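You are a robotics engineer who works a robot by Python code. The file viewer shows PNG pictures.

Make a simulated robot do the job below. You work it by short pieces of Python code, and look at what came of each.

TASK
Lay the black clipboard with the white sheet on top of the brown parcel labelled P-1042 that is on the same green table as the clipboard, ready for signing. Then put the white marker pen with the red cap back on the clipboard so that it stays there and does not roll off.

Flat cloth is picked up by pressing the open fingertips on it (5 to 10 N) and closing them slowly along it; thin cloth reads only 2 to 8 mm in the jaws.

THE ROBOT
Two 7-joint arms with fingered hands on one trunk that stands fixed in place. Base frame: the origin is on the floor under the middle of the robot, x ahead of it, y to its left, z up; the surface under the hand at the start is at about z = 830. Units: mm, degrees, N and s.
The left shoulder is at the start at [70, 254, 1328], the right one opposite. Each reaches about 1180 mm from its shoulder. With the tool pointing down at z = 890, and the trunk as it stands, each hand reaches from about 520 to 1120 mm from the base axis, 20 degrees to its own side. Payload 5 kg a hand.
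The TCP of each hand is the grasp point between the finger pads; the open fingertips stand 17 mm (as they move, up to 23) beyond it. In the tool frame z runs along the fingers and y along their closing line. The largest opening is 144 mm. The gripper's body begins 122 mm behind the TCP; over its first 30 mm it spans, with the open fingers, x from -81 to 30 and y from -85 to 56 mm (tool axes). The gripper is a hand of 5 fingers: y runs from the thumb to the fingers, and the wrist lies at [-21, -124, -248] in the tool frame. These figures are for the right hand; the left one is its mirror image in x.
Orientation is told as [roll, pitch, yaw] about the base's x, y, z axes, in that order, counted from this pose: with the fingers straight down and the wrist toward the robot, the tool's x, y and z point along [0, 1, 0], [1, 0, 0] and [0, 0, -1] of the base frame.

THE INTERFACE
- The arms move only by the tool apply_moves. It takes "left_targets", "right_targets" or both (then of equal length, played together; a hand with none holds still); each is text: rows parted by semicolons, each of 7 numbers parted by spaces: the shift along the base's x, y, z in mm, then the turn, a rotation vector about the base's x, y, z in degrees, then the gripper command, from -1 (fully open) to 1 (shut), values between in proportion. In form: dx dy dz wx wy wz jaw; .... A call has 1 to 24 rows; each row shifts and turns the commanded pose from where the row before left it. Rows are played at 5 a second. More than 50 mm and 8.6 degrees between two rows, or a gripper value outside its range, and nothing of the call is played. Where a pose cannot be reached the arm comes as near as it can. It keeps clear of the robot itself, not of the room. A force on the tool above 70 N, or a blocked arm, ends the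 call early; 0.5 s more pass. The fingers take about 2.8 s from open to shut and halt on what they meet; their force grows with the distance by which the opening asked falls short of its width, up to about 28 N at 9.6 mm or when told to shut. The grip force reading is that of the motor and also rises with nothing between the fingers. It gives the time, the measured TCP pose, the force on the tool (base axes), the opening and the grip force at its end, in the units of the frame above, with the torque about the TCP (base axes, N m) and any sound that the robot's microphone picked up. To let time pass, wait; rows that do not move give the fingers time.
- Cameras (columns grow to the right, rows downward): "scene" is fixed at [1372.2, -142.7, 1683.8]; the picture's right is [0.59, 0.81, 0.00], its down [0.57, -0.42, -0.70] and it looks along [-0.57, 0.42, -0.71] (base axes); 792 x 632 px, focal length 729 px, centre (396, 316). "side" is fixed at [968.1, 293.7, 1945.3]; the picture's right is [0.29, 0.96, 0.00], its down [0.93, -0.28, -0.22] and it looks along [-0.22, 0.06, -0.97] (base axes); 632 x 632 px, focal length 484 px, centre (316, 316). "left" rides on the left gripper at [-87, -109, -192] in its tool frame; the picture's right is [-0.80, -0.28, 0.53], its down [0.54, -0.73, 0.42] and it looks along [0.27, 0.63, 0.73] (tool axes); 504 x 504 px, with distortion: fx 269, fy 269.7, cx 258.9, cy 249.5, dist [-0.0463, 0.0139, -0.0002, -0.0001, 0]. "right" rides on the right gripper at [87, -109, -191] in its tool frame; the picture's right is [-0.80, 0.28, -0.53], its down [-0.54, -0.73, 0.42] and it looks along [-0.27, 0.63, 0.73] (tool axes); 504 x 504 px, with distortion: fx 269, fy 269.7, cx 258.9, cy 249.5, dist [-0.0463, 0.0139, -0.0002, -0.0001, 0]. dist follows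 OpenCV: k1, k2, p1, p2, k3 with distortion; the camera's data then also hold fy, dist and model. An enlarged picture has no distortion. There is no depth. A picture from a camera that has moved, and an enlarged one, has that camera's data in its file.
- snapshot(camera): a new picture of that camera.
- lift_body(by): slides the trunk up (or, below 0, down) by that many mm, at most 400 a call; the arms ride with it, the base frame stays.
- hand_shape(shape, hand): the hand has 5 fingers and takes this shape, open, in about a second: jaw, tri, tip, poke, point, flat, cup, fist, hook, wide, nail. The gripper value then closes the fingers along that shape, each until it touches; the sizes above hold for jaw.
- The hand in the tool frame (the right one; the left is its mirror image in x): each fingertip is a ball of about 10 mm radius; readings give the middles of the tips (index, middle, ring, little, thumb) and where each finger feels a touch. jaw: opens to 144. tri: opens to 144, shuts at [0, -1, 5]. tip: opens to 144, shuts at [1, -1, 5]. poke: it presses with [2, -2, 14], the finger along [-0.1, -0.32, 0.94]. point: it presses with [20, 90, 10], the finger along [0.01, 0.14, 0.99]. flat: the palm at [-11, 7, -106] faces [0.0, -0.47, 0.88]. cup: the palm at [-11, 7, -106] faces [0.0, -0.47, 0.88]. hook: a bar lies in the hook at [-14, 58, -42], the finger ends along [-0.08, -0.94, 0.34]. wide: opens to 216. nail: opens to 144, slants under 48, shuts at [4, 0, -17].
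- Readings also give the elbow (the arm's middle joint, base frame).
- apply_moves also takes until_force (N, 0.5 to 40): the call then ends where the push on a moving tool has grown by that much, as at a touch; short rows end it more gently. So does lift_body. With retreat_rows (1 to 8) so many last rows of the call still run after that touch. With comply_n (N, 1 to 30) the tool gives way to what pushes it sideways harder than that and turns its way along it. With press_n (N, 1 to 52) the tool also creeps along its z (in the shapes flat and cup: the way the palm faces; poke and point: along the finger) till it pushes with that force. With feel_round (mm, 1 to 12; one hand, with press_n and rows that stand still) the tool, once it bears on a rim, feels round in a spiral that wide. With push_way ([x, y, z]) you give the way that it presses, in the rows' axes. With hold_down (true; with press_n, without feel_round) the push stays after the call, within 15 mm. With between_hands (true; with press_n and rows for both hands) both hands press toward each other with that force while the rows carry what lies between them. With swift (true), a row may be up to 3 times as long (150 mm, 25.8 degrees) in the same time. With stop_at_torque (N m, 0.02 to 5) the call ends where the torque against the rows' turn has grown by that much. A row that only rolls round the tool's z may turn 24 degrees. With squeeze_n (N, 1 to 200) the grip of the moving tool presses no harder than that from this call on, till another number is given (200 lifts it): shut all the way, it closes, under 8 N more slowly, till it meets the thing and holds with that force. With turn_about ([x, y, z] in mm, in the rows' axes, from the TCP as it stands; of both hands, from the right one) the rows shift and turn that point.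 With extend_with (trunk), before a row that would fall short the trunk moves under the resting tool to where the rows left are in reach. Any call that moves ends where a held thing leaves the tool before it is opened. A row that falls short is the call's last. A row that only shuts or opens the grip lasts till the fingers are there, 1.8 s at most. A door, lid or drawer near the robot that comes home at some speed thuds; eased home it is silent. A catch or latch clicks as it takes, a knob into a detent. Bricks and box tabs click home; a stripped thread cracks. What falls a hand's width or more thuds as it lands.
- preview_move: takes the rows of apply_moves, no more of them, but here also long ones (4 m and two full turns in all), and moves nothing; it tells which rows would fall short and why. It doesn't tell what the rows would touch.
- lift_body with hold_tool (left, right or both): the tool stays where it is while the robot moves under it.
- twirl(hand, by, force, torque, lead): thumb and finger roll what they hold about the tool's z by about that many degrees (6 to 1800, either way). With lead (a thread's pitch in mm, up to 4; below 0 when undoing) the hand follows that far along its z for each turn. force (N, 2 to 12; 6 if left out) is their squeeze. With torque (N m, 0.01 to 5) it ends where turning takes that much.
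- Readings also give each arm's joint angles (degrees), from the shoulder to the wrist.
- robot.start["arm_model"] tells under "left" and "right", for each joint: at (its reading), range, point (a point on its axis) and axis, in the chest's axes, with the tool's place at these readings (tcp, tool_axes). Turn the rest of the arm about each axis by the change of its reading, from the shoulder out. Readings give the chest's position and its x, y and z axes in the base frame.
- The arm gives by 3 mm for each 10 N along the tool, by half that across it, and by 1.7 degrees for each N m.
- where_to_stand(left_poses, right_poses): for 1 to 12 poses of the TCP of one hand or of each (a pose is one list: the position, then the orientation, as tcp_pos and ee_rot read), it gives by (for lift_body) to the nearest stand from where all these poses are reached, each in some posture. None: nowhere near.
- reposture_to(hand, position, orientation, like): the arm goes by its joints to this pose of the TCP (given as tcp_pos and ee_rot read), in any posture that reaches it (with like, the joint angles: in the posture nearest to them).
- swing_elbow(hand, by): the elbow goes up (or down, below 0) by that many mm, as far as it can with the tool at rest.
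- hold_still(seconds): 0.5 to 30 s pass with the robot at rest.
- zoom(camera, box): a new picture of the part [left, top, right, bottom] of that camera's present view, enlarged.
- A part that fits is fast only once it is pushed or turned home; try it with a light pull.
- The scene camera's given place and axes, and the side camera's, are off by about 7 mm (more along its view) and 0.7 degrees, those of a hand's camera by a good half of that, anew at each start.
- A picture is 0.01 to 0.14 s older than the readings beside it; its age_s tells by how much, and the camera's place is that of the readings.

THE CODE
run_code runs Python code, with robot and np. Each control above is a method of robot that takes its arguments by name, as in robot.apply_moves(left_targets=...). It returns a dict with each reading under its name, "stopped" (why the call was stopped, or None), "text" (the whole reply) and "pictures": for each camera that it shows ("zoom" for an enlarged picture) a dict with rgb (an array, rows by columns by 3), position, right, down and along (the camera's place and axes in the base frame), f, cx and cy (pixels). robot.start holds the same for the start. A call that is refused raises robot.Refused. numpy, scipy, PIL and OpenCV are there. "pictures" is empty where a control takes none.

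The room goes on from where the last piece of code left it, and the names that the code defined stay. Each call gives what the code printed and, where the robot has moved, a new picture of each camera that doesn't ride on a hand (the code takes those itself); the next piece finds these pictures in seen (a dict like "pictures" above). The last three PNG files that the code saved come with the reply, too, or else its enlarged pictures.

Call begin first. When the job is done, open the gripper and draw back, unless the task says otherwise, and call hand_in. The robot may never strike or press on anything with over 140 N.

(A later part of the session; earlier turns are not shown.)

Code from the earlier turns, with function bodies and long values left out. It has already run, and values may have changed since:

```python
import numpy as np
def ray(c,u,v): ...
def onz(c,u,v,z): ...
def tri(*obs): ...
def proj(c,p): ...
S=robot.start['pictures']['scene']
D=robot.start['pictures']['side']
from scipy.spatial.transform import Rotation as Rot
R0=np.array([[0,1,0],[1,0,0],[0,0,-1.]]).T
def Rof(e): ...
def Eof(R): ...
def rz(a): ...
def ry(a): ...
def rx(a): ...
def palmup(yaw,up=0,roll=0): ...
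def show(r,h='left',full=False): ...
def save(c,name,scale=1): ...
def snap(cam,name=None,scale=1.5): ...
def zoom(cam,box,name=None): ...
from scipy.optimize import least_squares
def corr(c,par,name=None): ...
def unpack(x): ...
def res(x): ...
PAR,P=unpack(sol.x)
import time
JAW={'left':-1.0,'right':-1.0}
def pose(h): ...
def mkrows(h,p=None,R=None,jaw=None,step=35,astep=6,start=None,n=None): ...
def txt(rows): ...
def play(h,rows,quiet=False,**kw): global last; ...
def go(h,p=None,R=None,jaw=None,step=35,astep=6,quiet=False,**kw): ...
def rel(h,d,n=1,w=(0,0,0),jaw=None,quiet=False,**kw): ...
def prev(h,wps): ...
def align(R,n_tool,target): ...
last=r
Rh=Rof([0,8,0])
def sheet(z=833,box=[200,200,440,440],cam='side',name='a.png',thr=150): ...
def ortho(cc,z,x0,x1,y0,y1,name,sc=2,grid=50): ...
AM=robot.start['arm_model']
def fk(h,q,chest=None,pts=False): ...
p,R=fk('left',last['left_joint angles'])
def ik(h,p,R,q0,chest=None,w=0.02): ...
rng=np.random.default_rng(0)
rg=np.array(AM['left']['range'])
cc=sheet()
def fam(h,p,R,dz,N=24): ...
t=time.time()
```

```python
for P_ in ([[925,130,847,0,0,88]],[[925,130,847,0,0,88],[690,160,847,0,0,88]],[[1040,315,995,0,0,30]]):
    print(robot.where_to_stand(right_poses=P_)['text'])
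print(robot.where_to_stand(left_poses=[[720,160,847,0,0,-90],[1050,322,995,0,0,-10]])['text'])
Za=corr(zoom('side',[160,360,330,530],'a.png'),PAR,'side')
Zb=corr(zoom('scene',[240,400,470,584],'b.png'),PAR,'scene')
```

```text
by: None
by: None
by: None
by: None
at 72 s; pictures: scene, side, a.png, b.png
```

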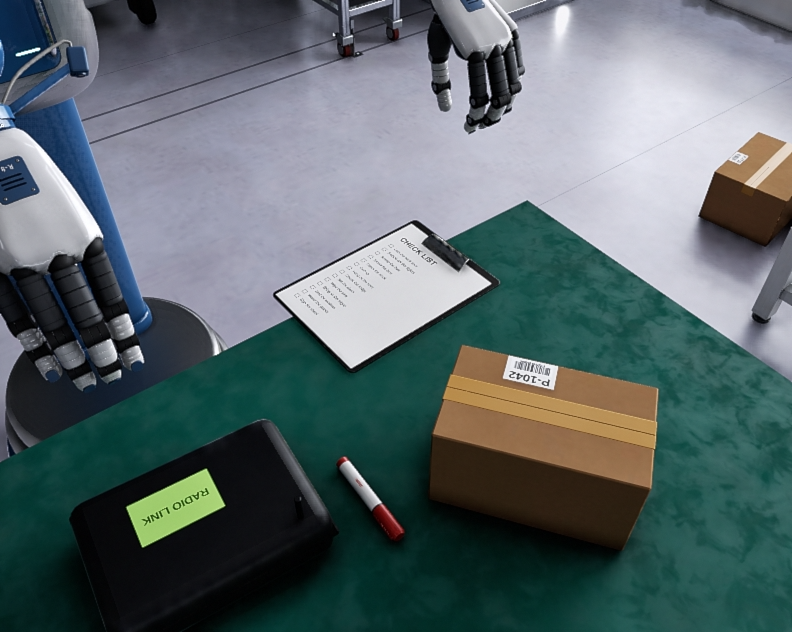

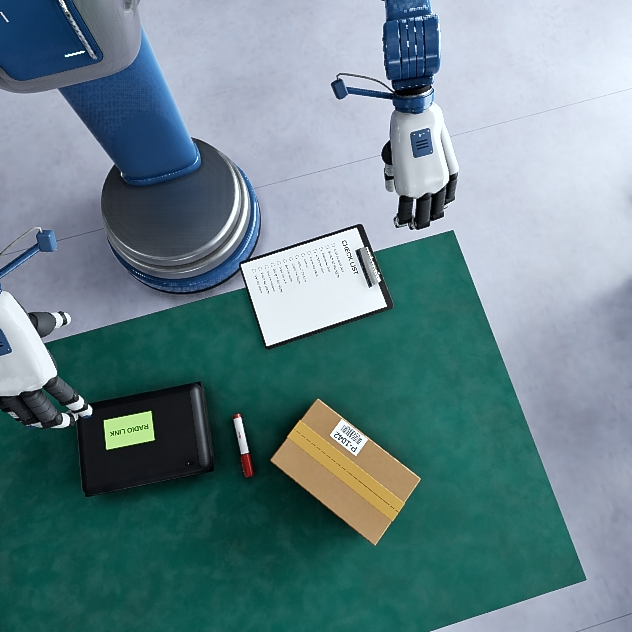

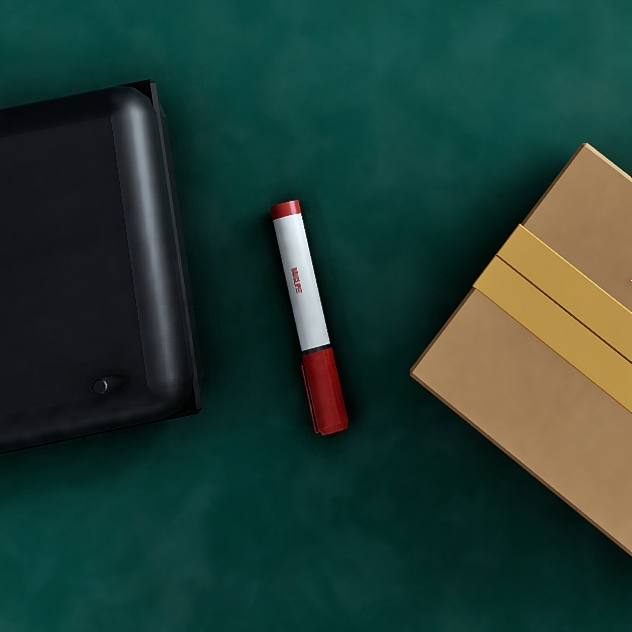

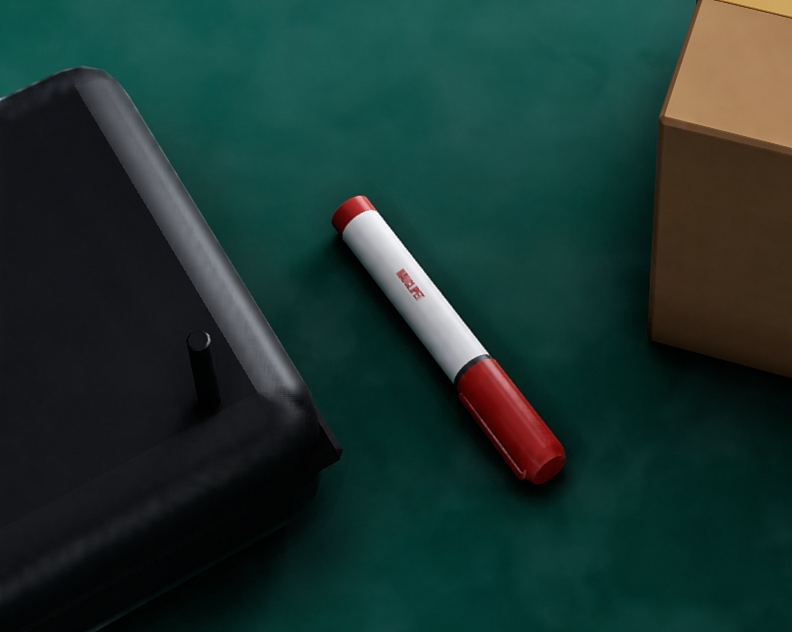

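```python
print('antenna top',tri((Za,100,386),(Zb,200,340)))
print('radio corner',tri((Za,201,412),(Zb,341,453)))
print('pen',onz(Za,286,203,839),onz(Za,333,433,839), 'width',np.linalg.norm(onz(Za,286,280,839)-onz(Za,315,274,839)),np.linalg.norm(onz(Za,310,392,839)-onz(Za,342,386,839)))
def wts(h,*poses):
    return robot.where_to_stand(**{h+'_poses':[[float(x) for x in list(p)+list(Eof(R))] for p,R in poses]})['text']
for t in [10,15,20,30]:
    print('R pick tilt',t,wts('right',([930,130,845],ry(-t)@Rof([0,0,88]))),wts('right',([955,130,845],ry(-t)@Rof([0,0,88]))))
for t in [0,10,20,30]:
    print('L pick tilt',t,wts('left',([930,130,845],ry(-t)@Rof([0,0,-92]))), wts('left',([720,160,845],ry(-t)@Rof([0,0,-92]))))
for p in ([1057,326,993],[1030,306,993],[1000,290,993]):
  for yaw in [10,0,-20]:
    print('L place',p,yaw,wts('left',(p,Rof([0,0,yaw]))),wts('left',(p,rz(yaw)@ry(-10)@R0)))
```

```text
antenna top (array([962.5,  28.8, 943. ]), [0.4, 0.4])
radio corner (array([991.4,  61.7, 872.9]), [0.4, 0.4])
pen [889.5 131.9 839. ] [1025.4  126.3  839. ] width 17.539437551500036 19.041397465540083
R pick tilt 10 by: None by: None
R pick tilt 15 by: -200.0 by: None
R pick tilt 20 by: -200.0 by: -200.0
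R pick tilt 30 by: -200.0 by: -200.0
L pick tilt 0 by: None by: 0.0
L pick tilt 10 by: -200.0 by: 0.0
L pick tilt 20 by: -200.0 by: 0.0
L pick tilt 30 by: -200.0 by: 0.0
L place [1057, 326, 993] 10 by: None by: 0.0
L place [1057, 326, 993] 0 by: None by: 0.0
L place [1057, 326, 993] -20 by: None by: 0.0
L place [1030, 306, 993] 10 by: 0.0 by: 0.0
L place [1030, 306, 993] 0 by: 0.0 by: 0.0
L place [1030, 306, 993] -20 by: -100.0 by: 0.0
L place [1000, 290, 993] 10 by: 0.0 by: -100.0
L place [1000, 290, 993] 0 by: 0.0 by: -100.0
L place [1000, 290, 993] -20 by: 0.0 by: 0.0
at 72 s; pictures: scene, side
```

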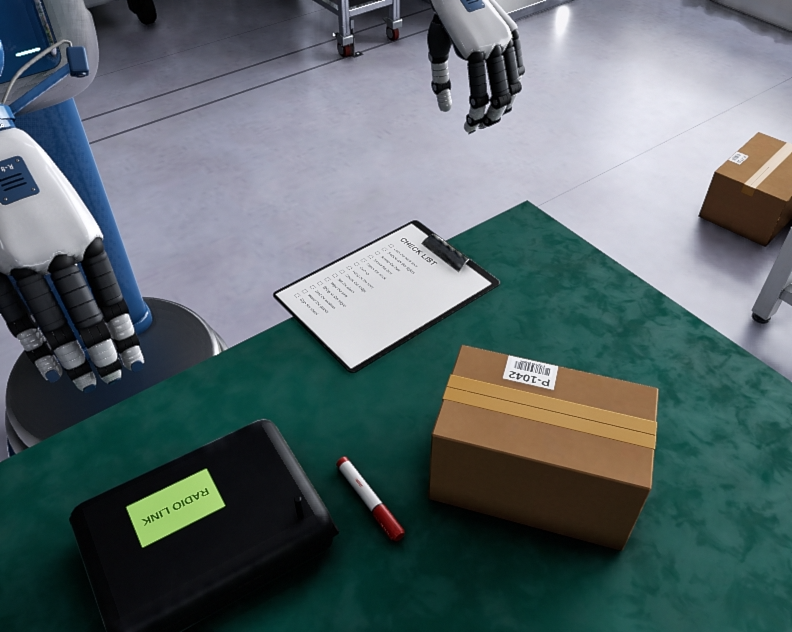

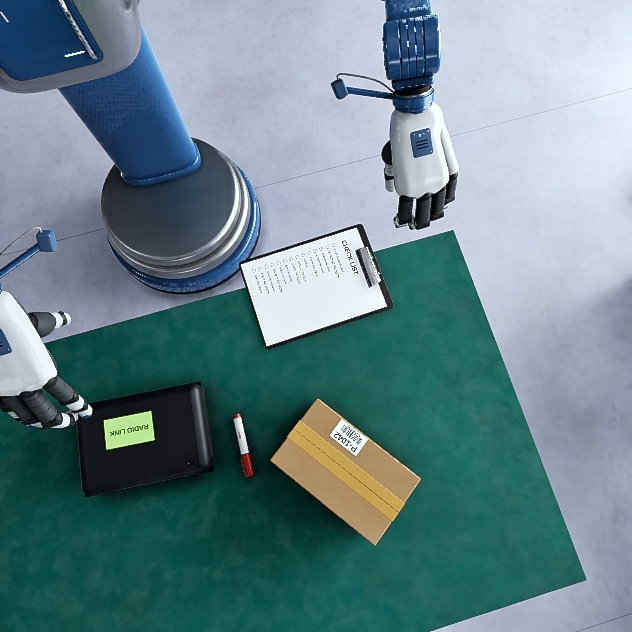

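```python
Rp=ry(-22)@Rof([0,0,87.6])
prev('right',[([800,100,1080],Rp)])
go('right',[800,100,1080],Rp)
r=robot.lift_body(by=-200,hold_tool='both');last=r;show(r,'right');show(r,'left');print(r['chest position'])
for sh in ['tri','tip','nail']:
    r=robot.hand_shape(shape=sh,hand='right');last=r;JAW['right']=-1
    r=rel('right',[0,0,0],n=3,jaw=0.55,quiet=True)
    print(sh,r['right_opening'],r['right_fingertips'])
    c=snap('scene');u,v=proj(c,pose('right')[0]+[0,0,60])
    zoom('scene',[int(max(0,u-150)),int(max(0,v-130)),int(max(0,u-150))+300,int(max(0,v-130))+240],sh+'.png')
```

```text
every row is in reach
right fingertips at the last pose, as now bent (base frame): [[796.0, 180.0, 1075.0], [820.0, 180.0, 1083.0], [839.0, 180.0, 1097.0], [850.0, 176.0, 1129.0], [797.0, 16.0, 1077.0]]
76.1 stopped: None
  tcp_pos [800.4, 98.9, 1081.5]; ee_rot [-21.6, -0.7, 87.5]; contact_force [0.8, -0.3, 0.3]; ft_torque [-0.03, -0.02, 0.01]; opening 143.6; finger_force 0.2; joint angles [63.5, 15.5, -52.5, 90.5, 62.9, -73.9, -35.2]; elbow [489.2, -349.6, 1140.0]
  | right joints allow a turn about the tool's z of: [140.0, -150.0]
79.7 stopped: None
  tcp_pos [800.0, 99.0, 1081.5]; ee_rot [-21.6, -0.7, 87.5]; contact_force [0.0, -1.5, 1.1]; ft_torque [0.02, 0.04, -0.01]; opening 143.6; finger_force 0.0; joint angles [79.4, 11.7, -47.6, 85.0, 71.5, -85.1, -31.9]; elbow [528.2, -324.1, 1063.2]
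79.7 stopped: None
  tcp_pos [600.2, 559.0, 1082.6]; ee_rot [-0.2, 0.2, -0.1]; contact_force [-0.6, 0.6, 0.1]; ft_torque [0.01, 0.0, 0.03]; opening 49.6; finger_force 0.0; joint angles [15.3, 94.8, 9.0, 113.0, 89.2, -76.3, 24.2]; elbow [93.9, 719.8, 1181.1]
[5.4, 4.5, 1124.7]
tri 32.8 [[12.4, 25.1, 4.8], [-12.1, 26.3, 5.4], [-35.3, -10.2, -77.4], [-50.8, -12.1, -88.1], [0.2, -28.2, 4.0]]
tip 33.3 [[-0.3, 26.3, 6.4], [-11.5, -5.0, -67.3], [-34.6, -10.5, -78.5], [-52.0, -12.5, -88.4], [-0.1, -28.5, 3.8]]
nail 30.3 [[3.0, 26.0, -16.0], [-12.1, -6.3, -67.2], [-33.8, -9.9, -77.8], [-52.0, -12.5, -88.4], [3.2, -26.6, -17.1]]
at 91 s; pictures: scene, side, tip.png, scene.png, nail.png
```

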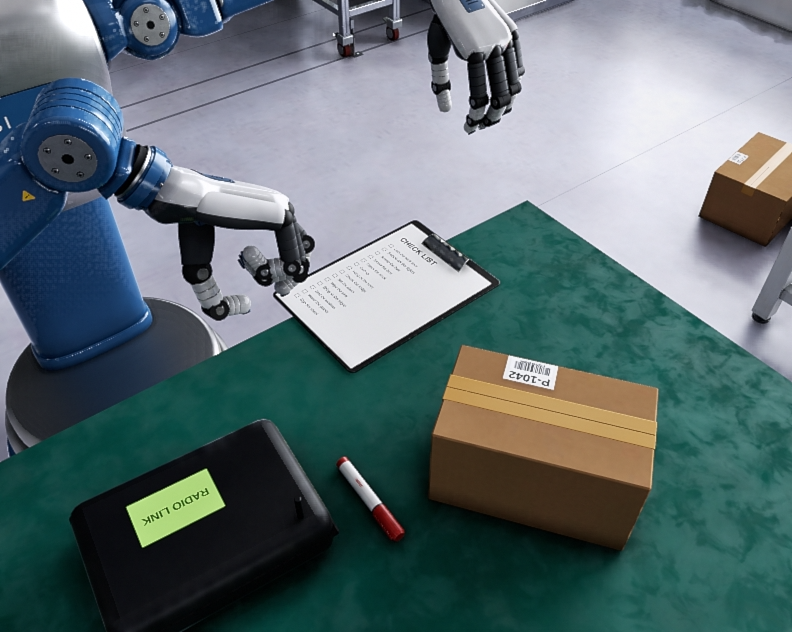

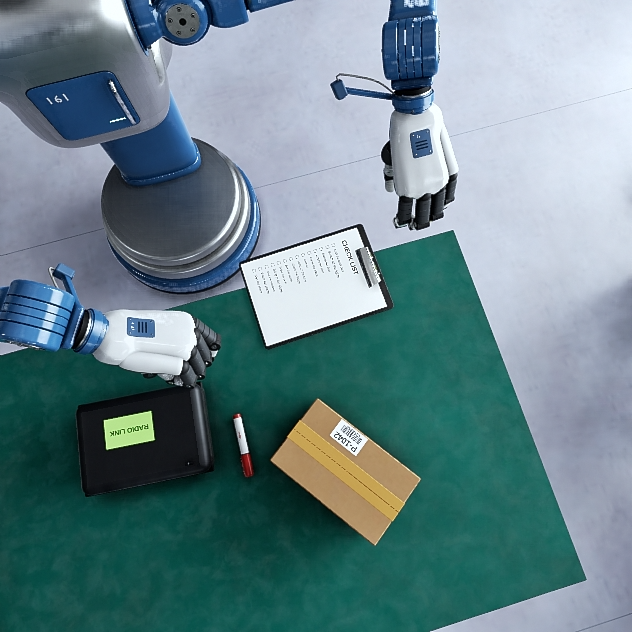

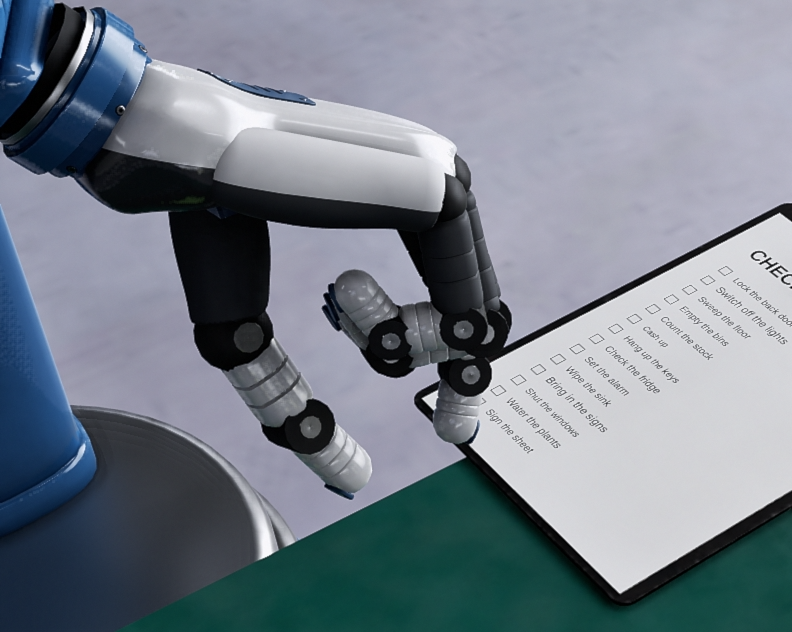

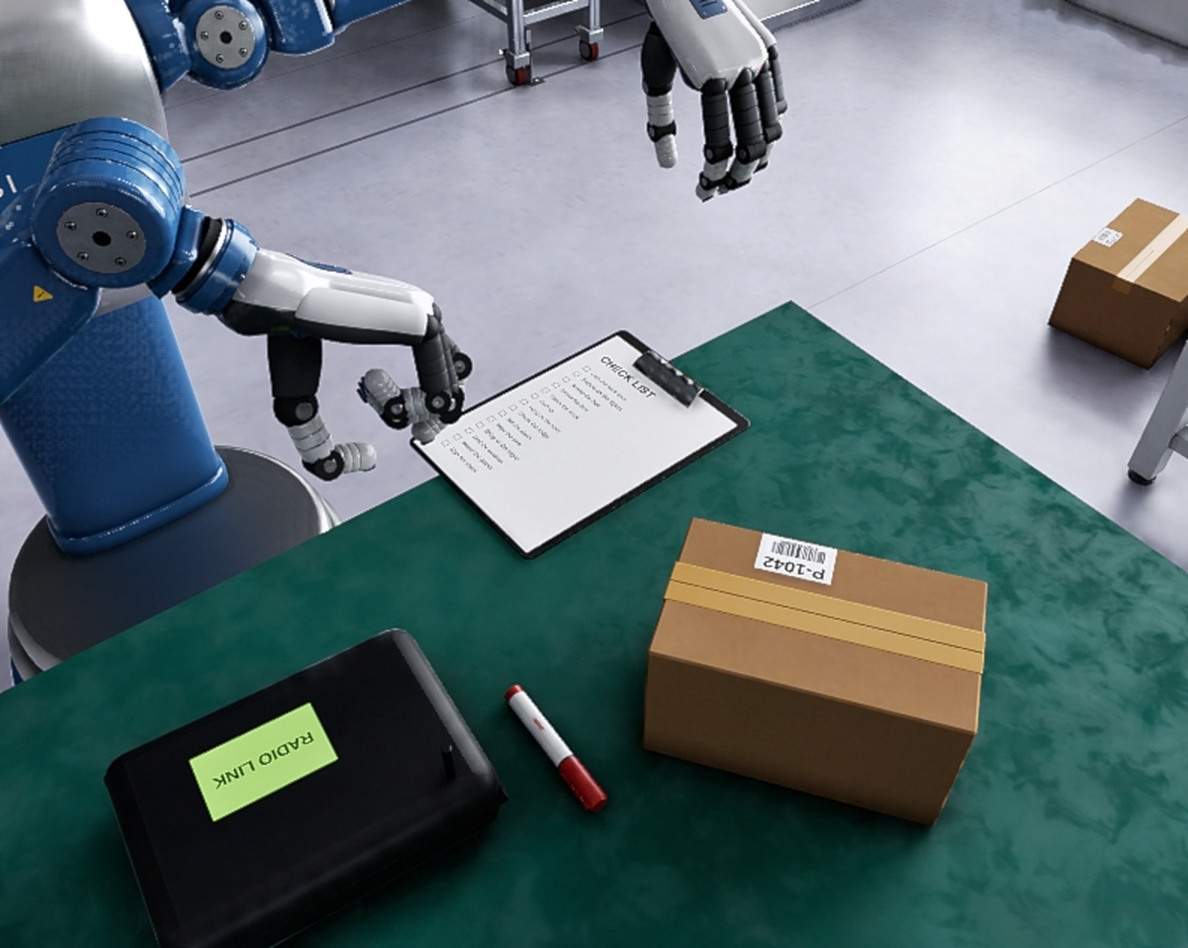

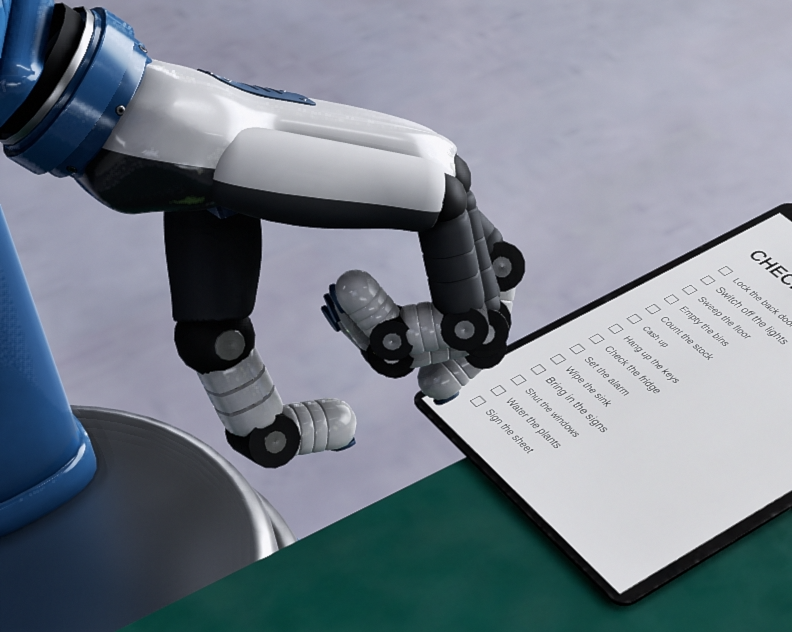

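```python
r=robot.hand_shape(shape='tip',hand='right');last=r;JAW['right']=-1
r=rel('right',[0,0,0],n=3,jaw=0.55)
print(r['right_fingertips'])
Ta=corr(zoom('scene',[110,130,360,330],'a.png'),PAR,'scene')
Tb=corr(zoom('side',[90,270,250,430],'b.png'),PAR,'side')
Tc=corr(snap('right','c.png'),PAR,'right')
```

```text
95.0 stopped: None
  tcp_pos [800.9, 99.0, 1080.7]; ee_rot [-21.6, -0.8, 87.5]; contact_force [0.7, -0.5, 0.0]; ft_torque [0.03, -0.03, -0.04]; opening 32.3; finger_force 0.1; joint angles [79.4, 11.8, -47.6, 85.0, 71.5, -85.1, -31.9]; elbow [531.6, -321.8, 1062.9]
  | right joints allow a turn about the tool's z of: [110.0, -140.0]
[[1.0, 25.3, 5.0], [-12.7, -5.0, -67.5], [-35.7, -9.9, -78.4], [-52.0, -12.5, -88.4], [0.3, -27.3, 4.0]]
at 95 s; pictures: scene, side, a.png, b.png, c.png
```

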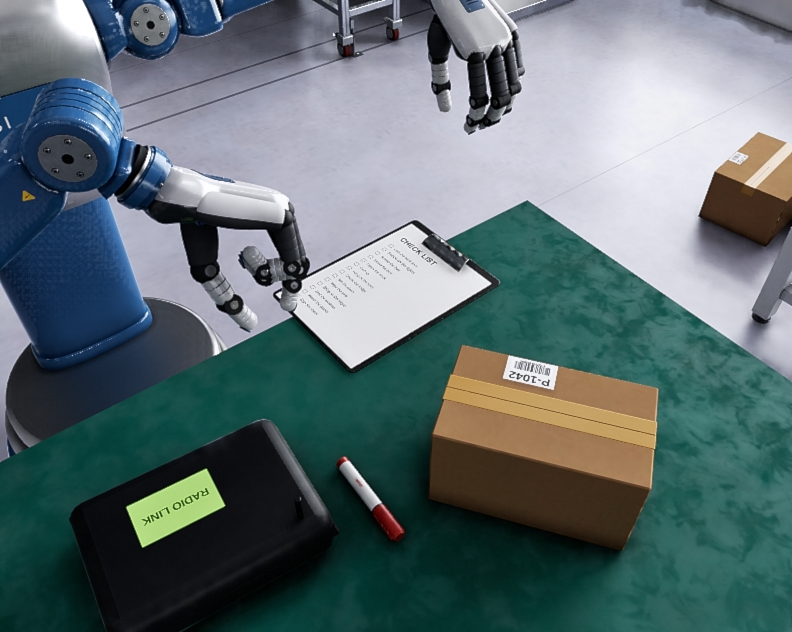

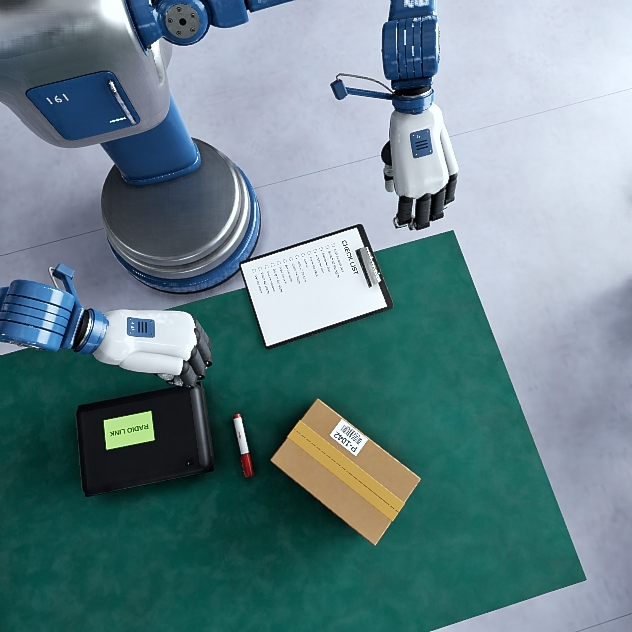

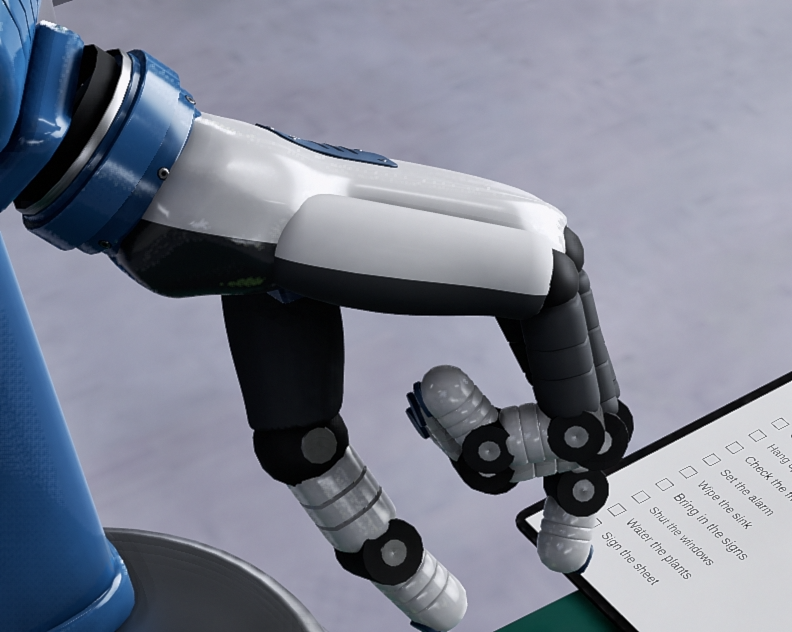

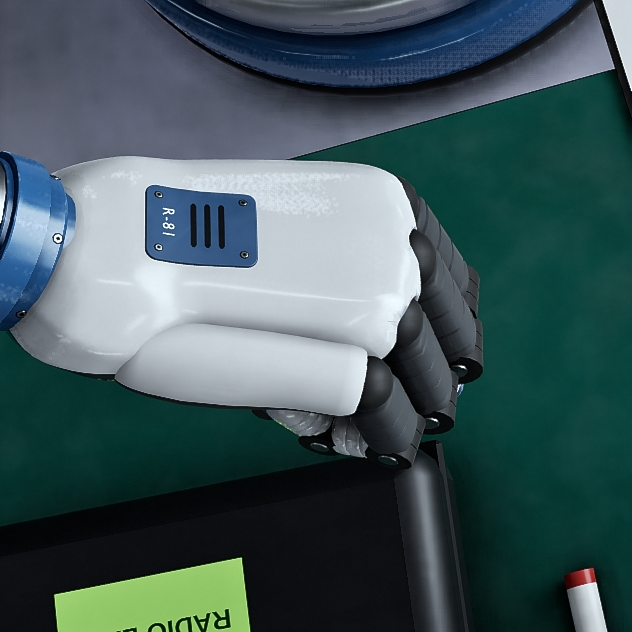

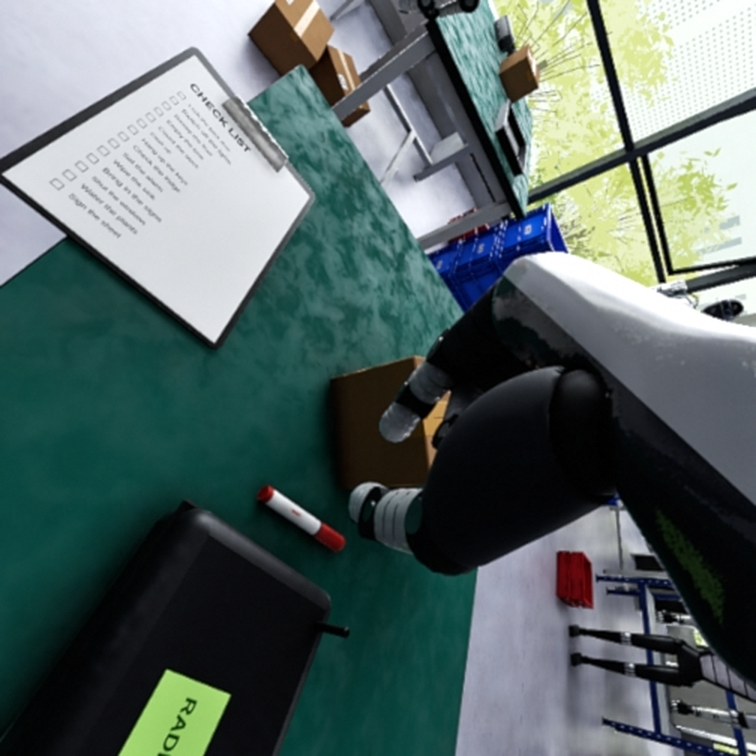

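```python
p,R=pose('right')
def ontool(c,u,v,x,p=p,R=R):
    o,d=ray(c,u,v);o=R.T@(o-p);d=R.T@d
    return o+d*(x-o[0])/d[0]
for nme,u,v,x in [('thumb tip c',437,602,0),('IP outer',336,560,0),('MCP outer',254,450,5),('MCP low',285,484,5),('index tip',566,545,0),('idx DIP',607,492,3),('idx PIP',633,415,5)]:
    q=ontool(Ta,u,v,x);print(nme,q,np.array([950,129,848])+R@q)
# radio top: label corners
print(tri((corr(D,PAR),151,411),(corr(S,PAR),208,468)),tri((corr(D,PAR),155,441),(corr(S,PAR),225,506)))
print([onz(Za,*a,873) for a in [(155,80),(201,412)]],[onz(Za,*a,895) for a in [(108,100),(148,390)]])
```

```text
thumb tip c [  0.  -25.1   6.6] [951.3 103.9 841.5]
IP outer [  0.  -54.  -24.7] [938.6  75.1 870.2]
MCP outer [  5.  -66.  -72.4] [915.8  63.5 912.6]
MCP low [  5.  -60.2 -56.6] [921.9  69.2 897.9]
index tip [ 0.  28.2  7.3] [953.9 157.2 841.6]
idx DIP [ 3.  50.9 -4.3] [947.9 180.  851.6]
idx PIP [  5.   70.5 -27.9] [938.2 199.7 873. ]
(array([837.3, -29.9, 905.4]), [1.0, 1.0]) (array([898.5, -36. , 905.2]), [0.9, 0.9])
[array([800.9,  79.5, 873. ]), array([991.7,  62.1, 873. ])] [array([808. ,  55.1, 895. ]), array([971.5,  41.1, 895. ])]
at 95 s; pictures: none, as the robot has not moved
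```

```python
Rp=rx(-2)@ry(-21)@Rof([0,0,87.6])
prev('right',[([935,134,960],Rp),([945,132,848],Rp),([740,160,852],Rp)])
go('right',[935,136,980],Rp,step=25,quiet=True)
go('right',[945,134,890],Rp,step=12,jaw=0.58)
Tc=corr(zoom('right',[130,220,330,420],'c.png'),PAR,'right')
Ta=corr(zoom('scene',[220,360,470,560],'a.png'),PAR,'scene')
```

```text
every row is in reach
right fingertips at the last pose, as now bent (base frame): [[741.0, 184.0, 847.0], [727.0, 156.0, 919.0], [743.0, 151.0, 939.0], [756.0, 148.0, 953.0], [740.0, 132.0, 849.0]]
99.0 stopped: None
  tcp_pos [944.7, 135.4, 890.6]; ee_rot [-21.2, 0.8, 88.0]; contact_force [0.5, 0.2, -0.2]; ft_torque [0.04, -0.01, 0.01]; opening 29.7; finger_force 0.0; joint angles [74.6, 1.0, -51.9, 52.6, 68.2, -69.2, -55.5]; elbow [526.7, -233.3, 1026.2]
  | right joints allow a turn about the tool's z of: [160.0, -30.0]
at 99 s; pictures: scene, side, c.png, a.png
```

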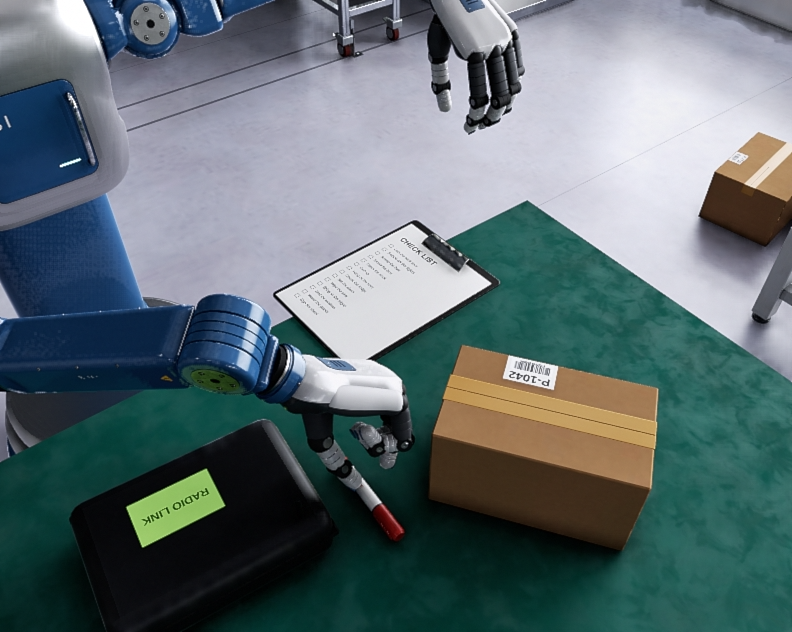

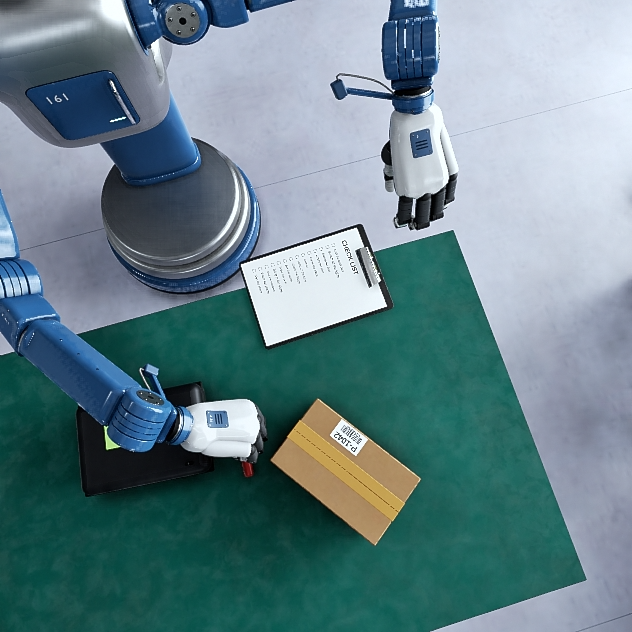

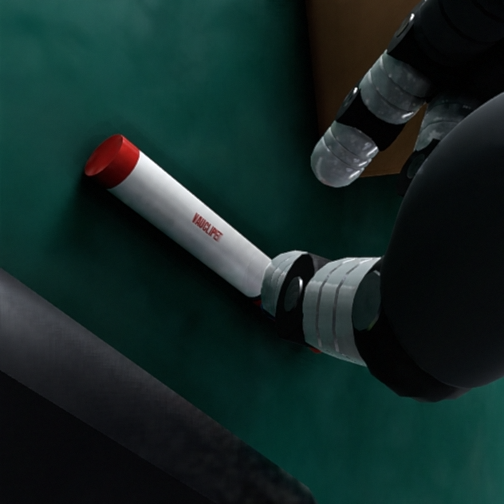

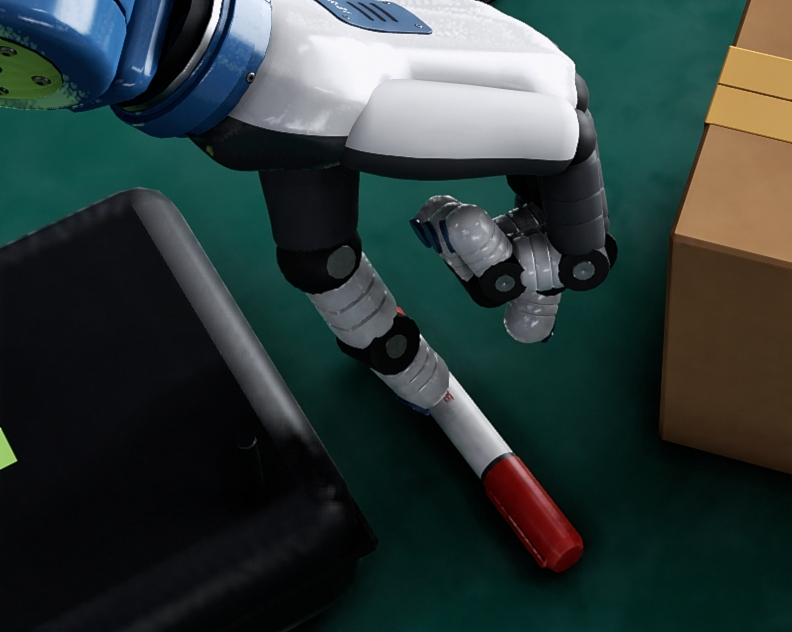

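```python
print(onz(Tc,104,156,839),onz(Tc,255,274,839),onz(Ta,498,466,839),onz(Ta,565,558,839))
p,R=pose('right');T=np.array(last['right_fingertips'])
print('tips',p+R@T[0],p+R@T[4]);print(proj(Tc,p+R@T[0]),proj(Ta,p+R@T[0]),proj(Ta,p+R@T[4]))
go('right',[950,131.5,864],Rp,step=6,until_force=3)
Tc=corr(zoom('right',[130,220,330,420],'c.png'),PAR,'right')
Ta=corr(zoom('scene',[220,380,470,580],'a.png'),PAR,'scene')
```

```text
[885.7 125.9 839. ] [969.4 124.8 839. ] [975.8 128.2 839. ] [1024.5  125.8  839. ]
tips [947.2 160.  884.8] [945.8 109.1 886.6]
[337.1 159.6] [518.4 315.4] [412.3 375.7]
100.8 stopped: None
  tcp_pos [950.2, 131.0, 863.0]; ee_rot [-21.4, 1.2, 87.5]; contact_force [0.1, 0.0, -0.2]; ft_torque [-0.01, 0.02, -0.03]; opening 29.7; finger_force 0.2; joint angles [73.1, 0.9, -52.3, 51.7, 67.2, -67.4, -56.5]; elbow [523.9, -232.9, 1008.3]
  | right joints allow a turn about the tool's z of: [150.0, -20.0]
at 101 s; pictures: scene, side, c.png, a.png
```

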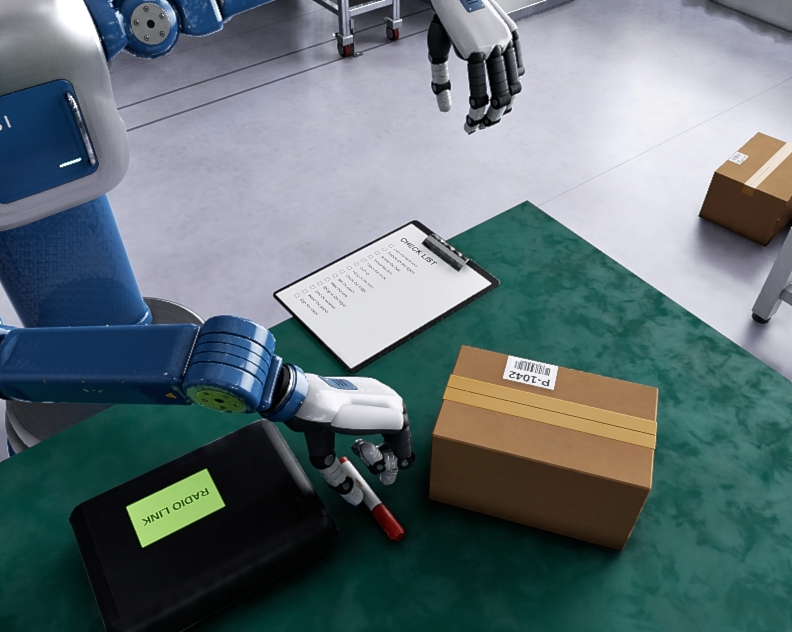

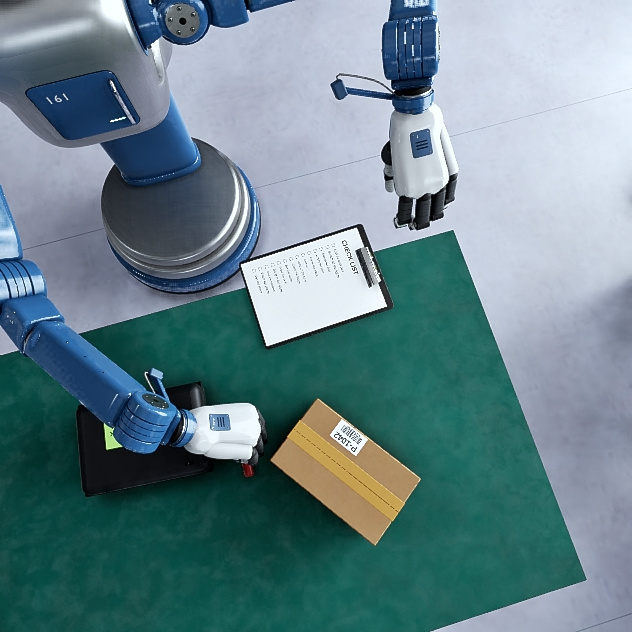

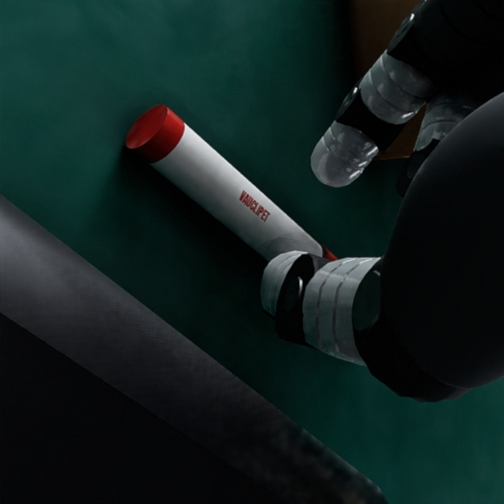

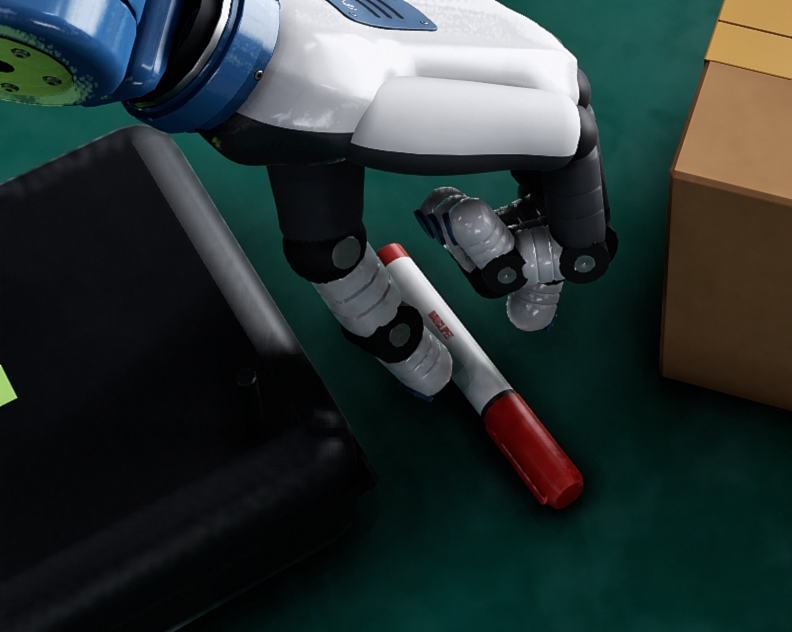

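```python
print(onz(Tc,146,126,839),onz(Tc,300,258,839))
rel('right',[2,-3,0],n=1,quiet=True)
r=rel('right',[0,0,-22],n=11,until_force=2.5)
Tc=corr(zoom('right',[130,220,330,420],'c.png'),PAR,'right')
Ta=corr(zoom('scene',[220,380,470,580],'a.png'),PAR,'scene')
```

```text
[885.5 126.5 839. ] [969.5 124.6 839. ]
103.9 stopped: stopped in row 10 (right hand): the force on the tool changed by as much as was asked; the commanded pose now lies on the row's line, as far along as the tool got
  tcp_pos [952.2, 128.8, 849.2]; ee_rot [-21.5, 1.1, 87.5]; contact_force [-0.2, -1.1, 3.1]; ft_torque [0.04, 0.02, -0.02]; opening 27.4; finger_force 0.0; joint angles [72.1, 1.0, -52.1, 51.2, 67.1, -66.6, -57.5]; elbow [523.7, -236.0, 1002.1]
  | right_touch: [[4.8, 27.7, 17.7], -, -, -, -]
  | right joints allow a turn about the tool's z of: [150.0, -20.0]
  | stopped in row 10 (right hand): the force on the tool changed by as much as was asked; the commanded pose now lies on the row's line, as far along as the tool got
at 104 s; pictures: scene, side, c.png, a.png
```

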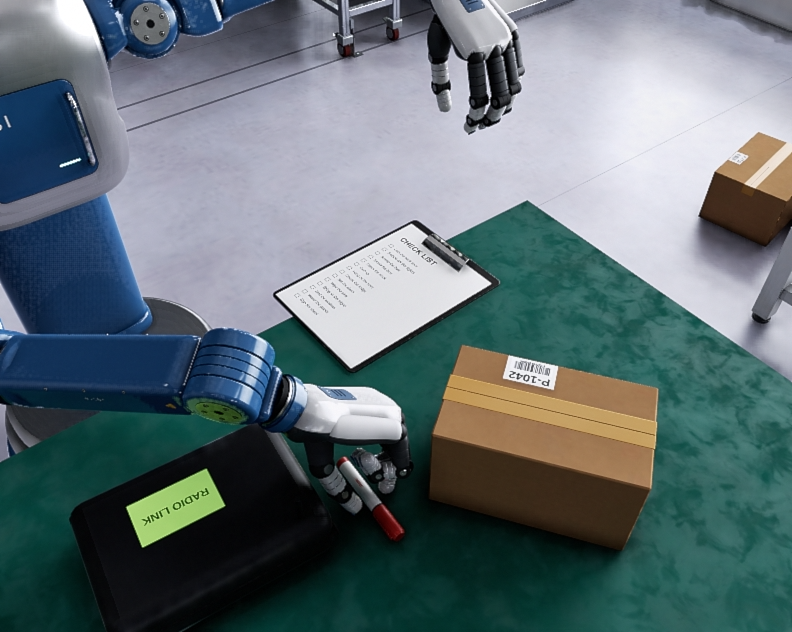

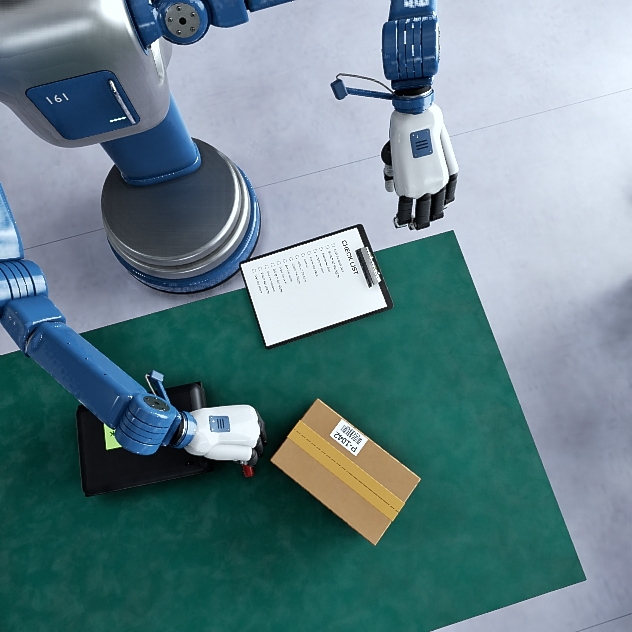

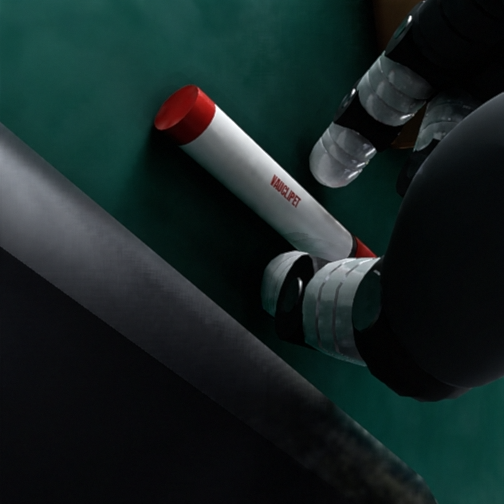

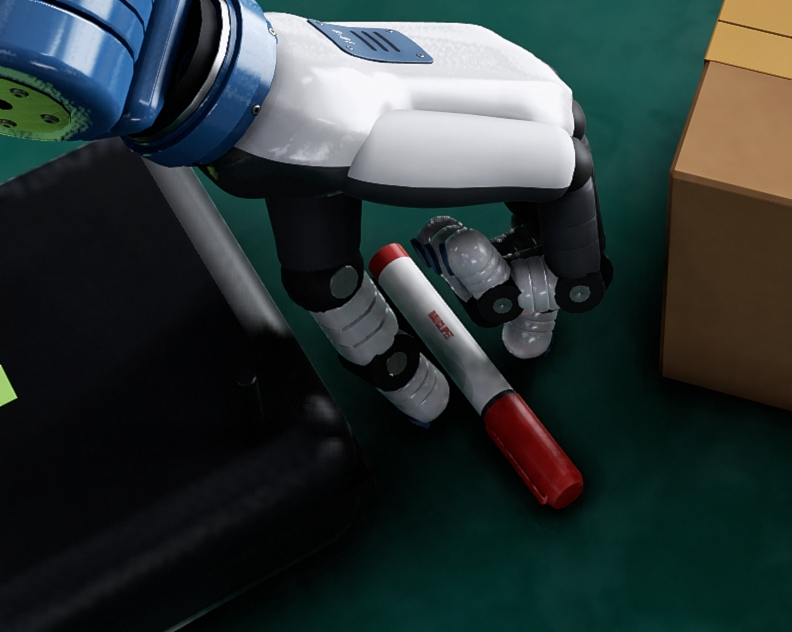

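```python
r=rel('right',[0,-1.5,0],n=2,w=[1.5,0,0],jaw=0.68,squeeze_n=5,quiet=True)
r=rel('right',[0,0,0],n=6,jaw=1,squeeze_n=5)
print(r['right_fingertips'])
r=rel('right',[0,0,8],n=4)
print(r['right_fingertips'])
Tc=corr(zoom('right',[130,220,330,420],'c.png'),PAR,'right')
Ta=corr(zoom('scene',[220,380,470,580],'a.png'),PAR,'scene')
```

```text
106.6 stopped: None
  tcp_pos [951.5, 127.0, 848.3]; ee_rot [-21.2, -0.1, 87.4]; contact_force [-0.8, 0.4, 0.7]; ft_torque [0.01, -0.01, 0.02]; opening 14.2; finger_force 4.5; joint angles [71.6, 1.4, -51.3, 51.5, 67.8, -66.3, -58.0]; elbow [521.5, -239.0, 1000.3]
  | right_touch: [[2.1, 8.3, 7.6], -, -, -, [2.3, -10.2, 8.1]]
  | right joints allow a turn about the tool's z of: [160.0, -20.0]
[[1.0, 16.1, 5.0], [-11.4, -4.2, -75.9], [-35.5, -9.4, -87.6], [-51.2, -9.5, -95.4], [0.4, -17.0, 4.0]]
108.1 stopped: None
  tcp_pos [950.7, 128.3, 855.9]; ee_rot [-21.2, -0.1, 87.4]; contact_force [0.2, 0.0, 0.2]; ft_torque [0.0, 0.05, 0.03]; opening 13.7; finger_force 4.9; joint angles [72.0, 1.4, -51.2, 51.8, 67.8, -66.8, -57.5]; elbow [523.6, -239.0, 1002.2]
  | right_touch: [[2.2, 7.9, 6.9], -, -, -, [2.7, -6.7, 7.0]]
  | right joints allow a turn about the tool's z of: [160.0, -20.0]
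[[1.0, 16.1, 5.0], [-11.2, -4.0, -79.2], [-35.5, -6.8, -90.1], [-51.7, -8.7, -98.7], [0.0, -16.3, 3.4]]
at 108 s; pictures: scene, side, c.png, a.png
```

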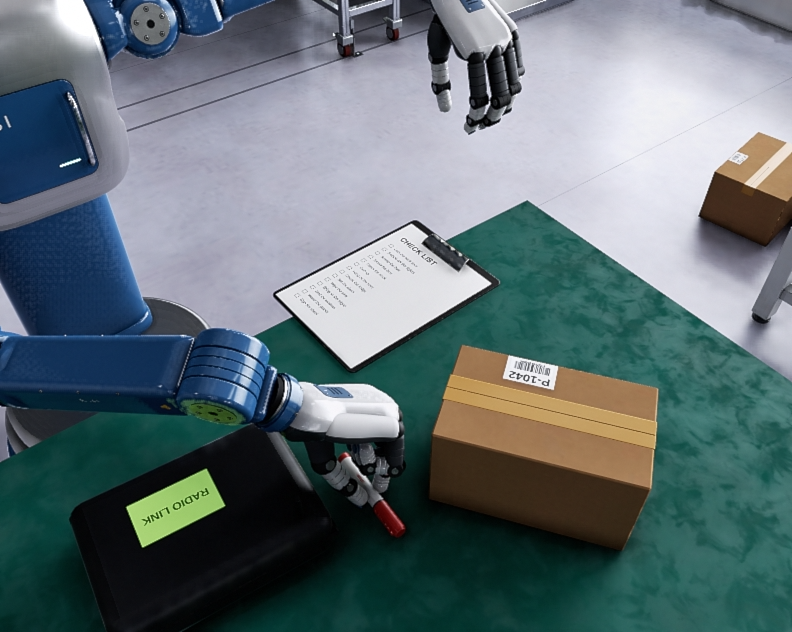

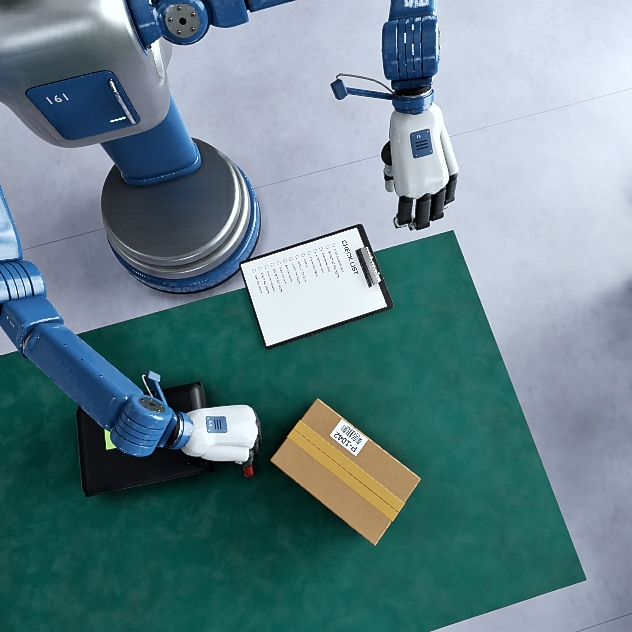

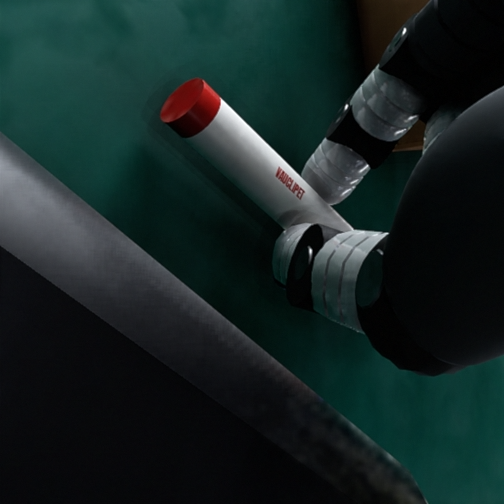

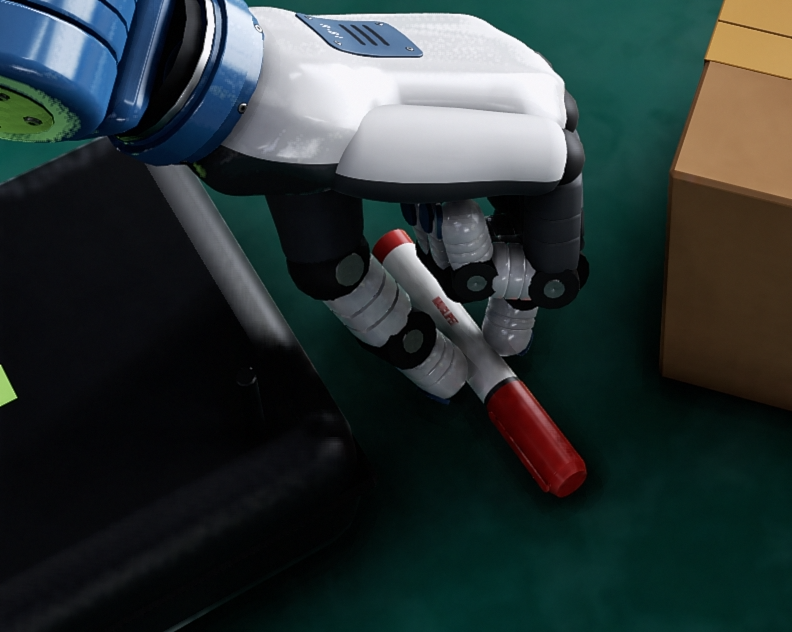

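```python
p,R=pose('right')
go('right',[890,160,856],R,step=10,quiet=True)
go('right',[730,163,856],R,step=15)
Tc=corr(zoom('right',[130,220,330,420],'c.png'),PAR,'right')
r=rel('right',[0,0,-12],n=12,until_force=1.5)
Ta=corr(zoom('scene',[130,280,380,480],'a.png'),PAR,'scene')
```

```text
111.2 stopped: stopped in row 6 (right hand): the held thing left the tool; the commanded pose is now the measured one
  tcp_pos [852.7, 151.7, 853.8]; ee_rot [-21.5, -0.1, 87.3]; contact_force [-0.7, -1.0, -0.5]; ft_torque [-0.03, -0.03, -0.01]; opening 1.6; finger_force 4.9; joint angles [65.4, 7.0, -53.5, 75.6, 61.0, -70.3, -41.1]; elbow [501.3, -284.6, 948.9]
  | right joints allow a turn about the tool's z of: [130.0, -80.0]
  | stopped in row 6 (right hand): the held thing left the tool; the commanded pose is now the measured one
113.5 stopped: stopped in row 9 (right hand): the force on the tool changed by as much as was asked; the commanded pose now lies on the row's line, as far along as the tool got
  tcp_pos [851.9, 151.5, 848.0]; ee_rot [-21.7, -0.3, 87.4]; contact_force [0.7, 0.4, 2.3]; ft_torque [0.0, 0.01, 0.0]; opening 1.6; finger_force 4.9; joint angles [64.8, 7.1, -53.6, 75.8, 60.8, -69.8, -41.3]; elbow [504.2, -284.9, 946.8]
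  | right joints allow a turn about the tool's z of: [130.0, -80.0]
  | stopped in row 9 (right hand): the force on the tool changed by as much as was asked; the commanded pose now lies on the row's line, as far along as the tool got
at 113 s; pictures: scene, side, c.png, a.png
```

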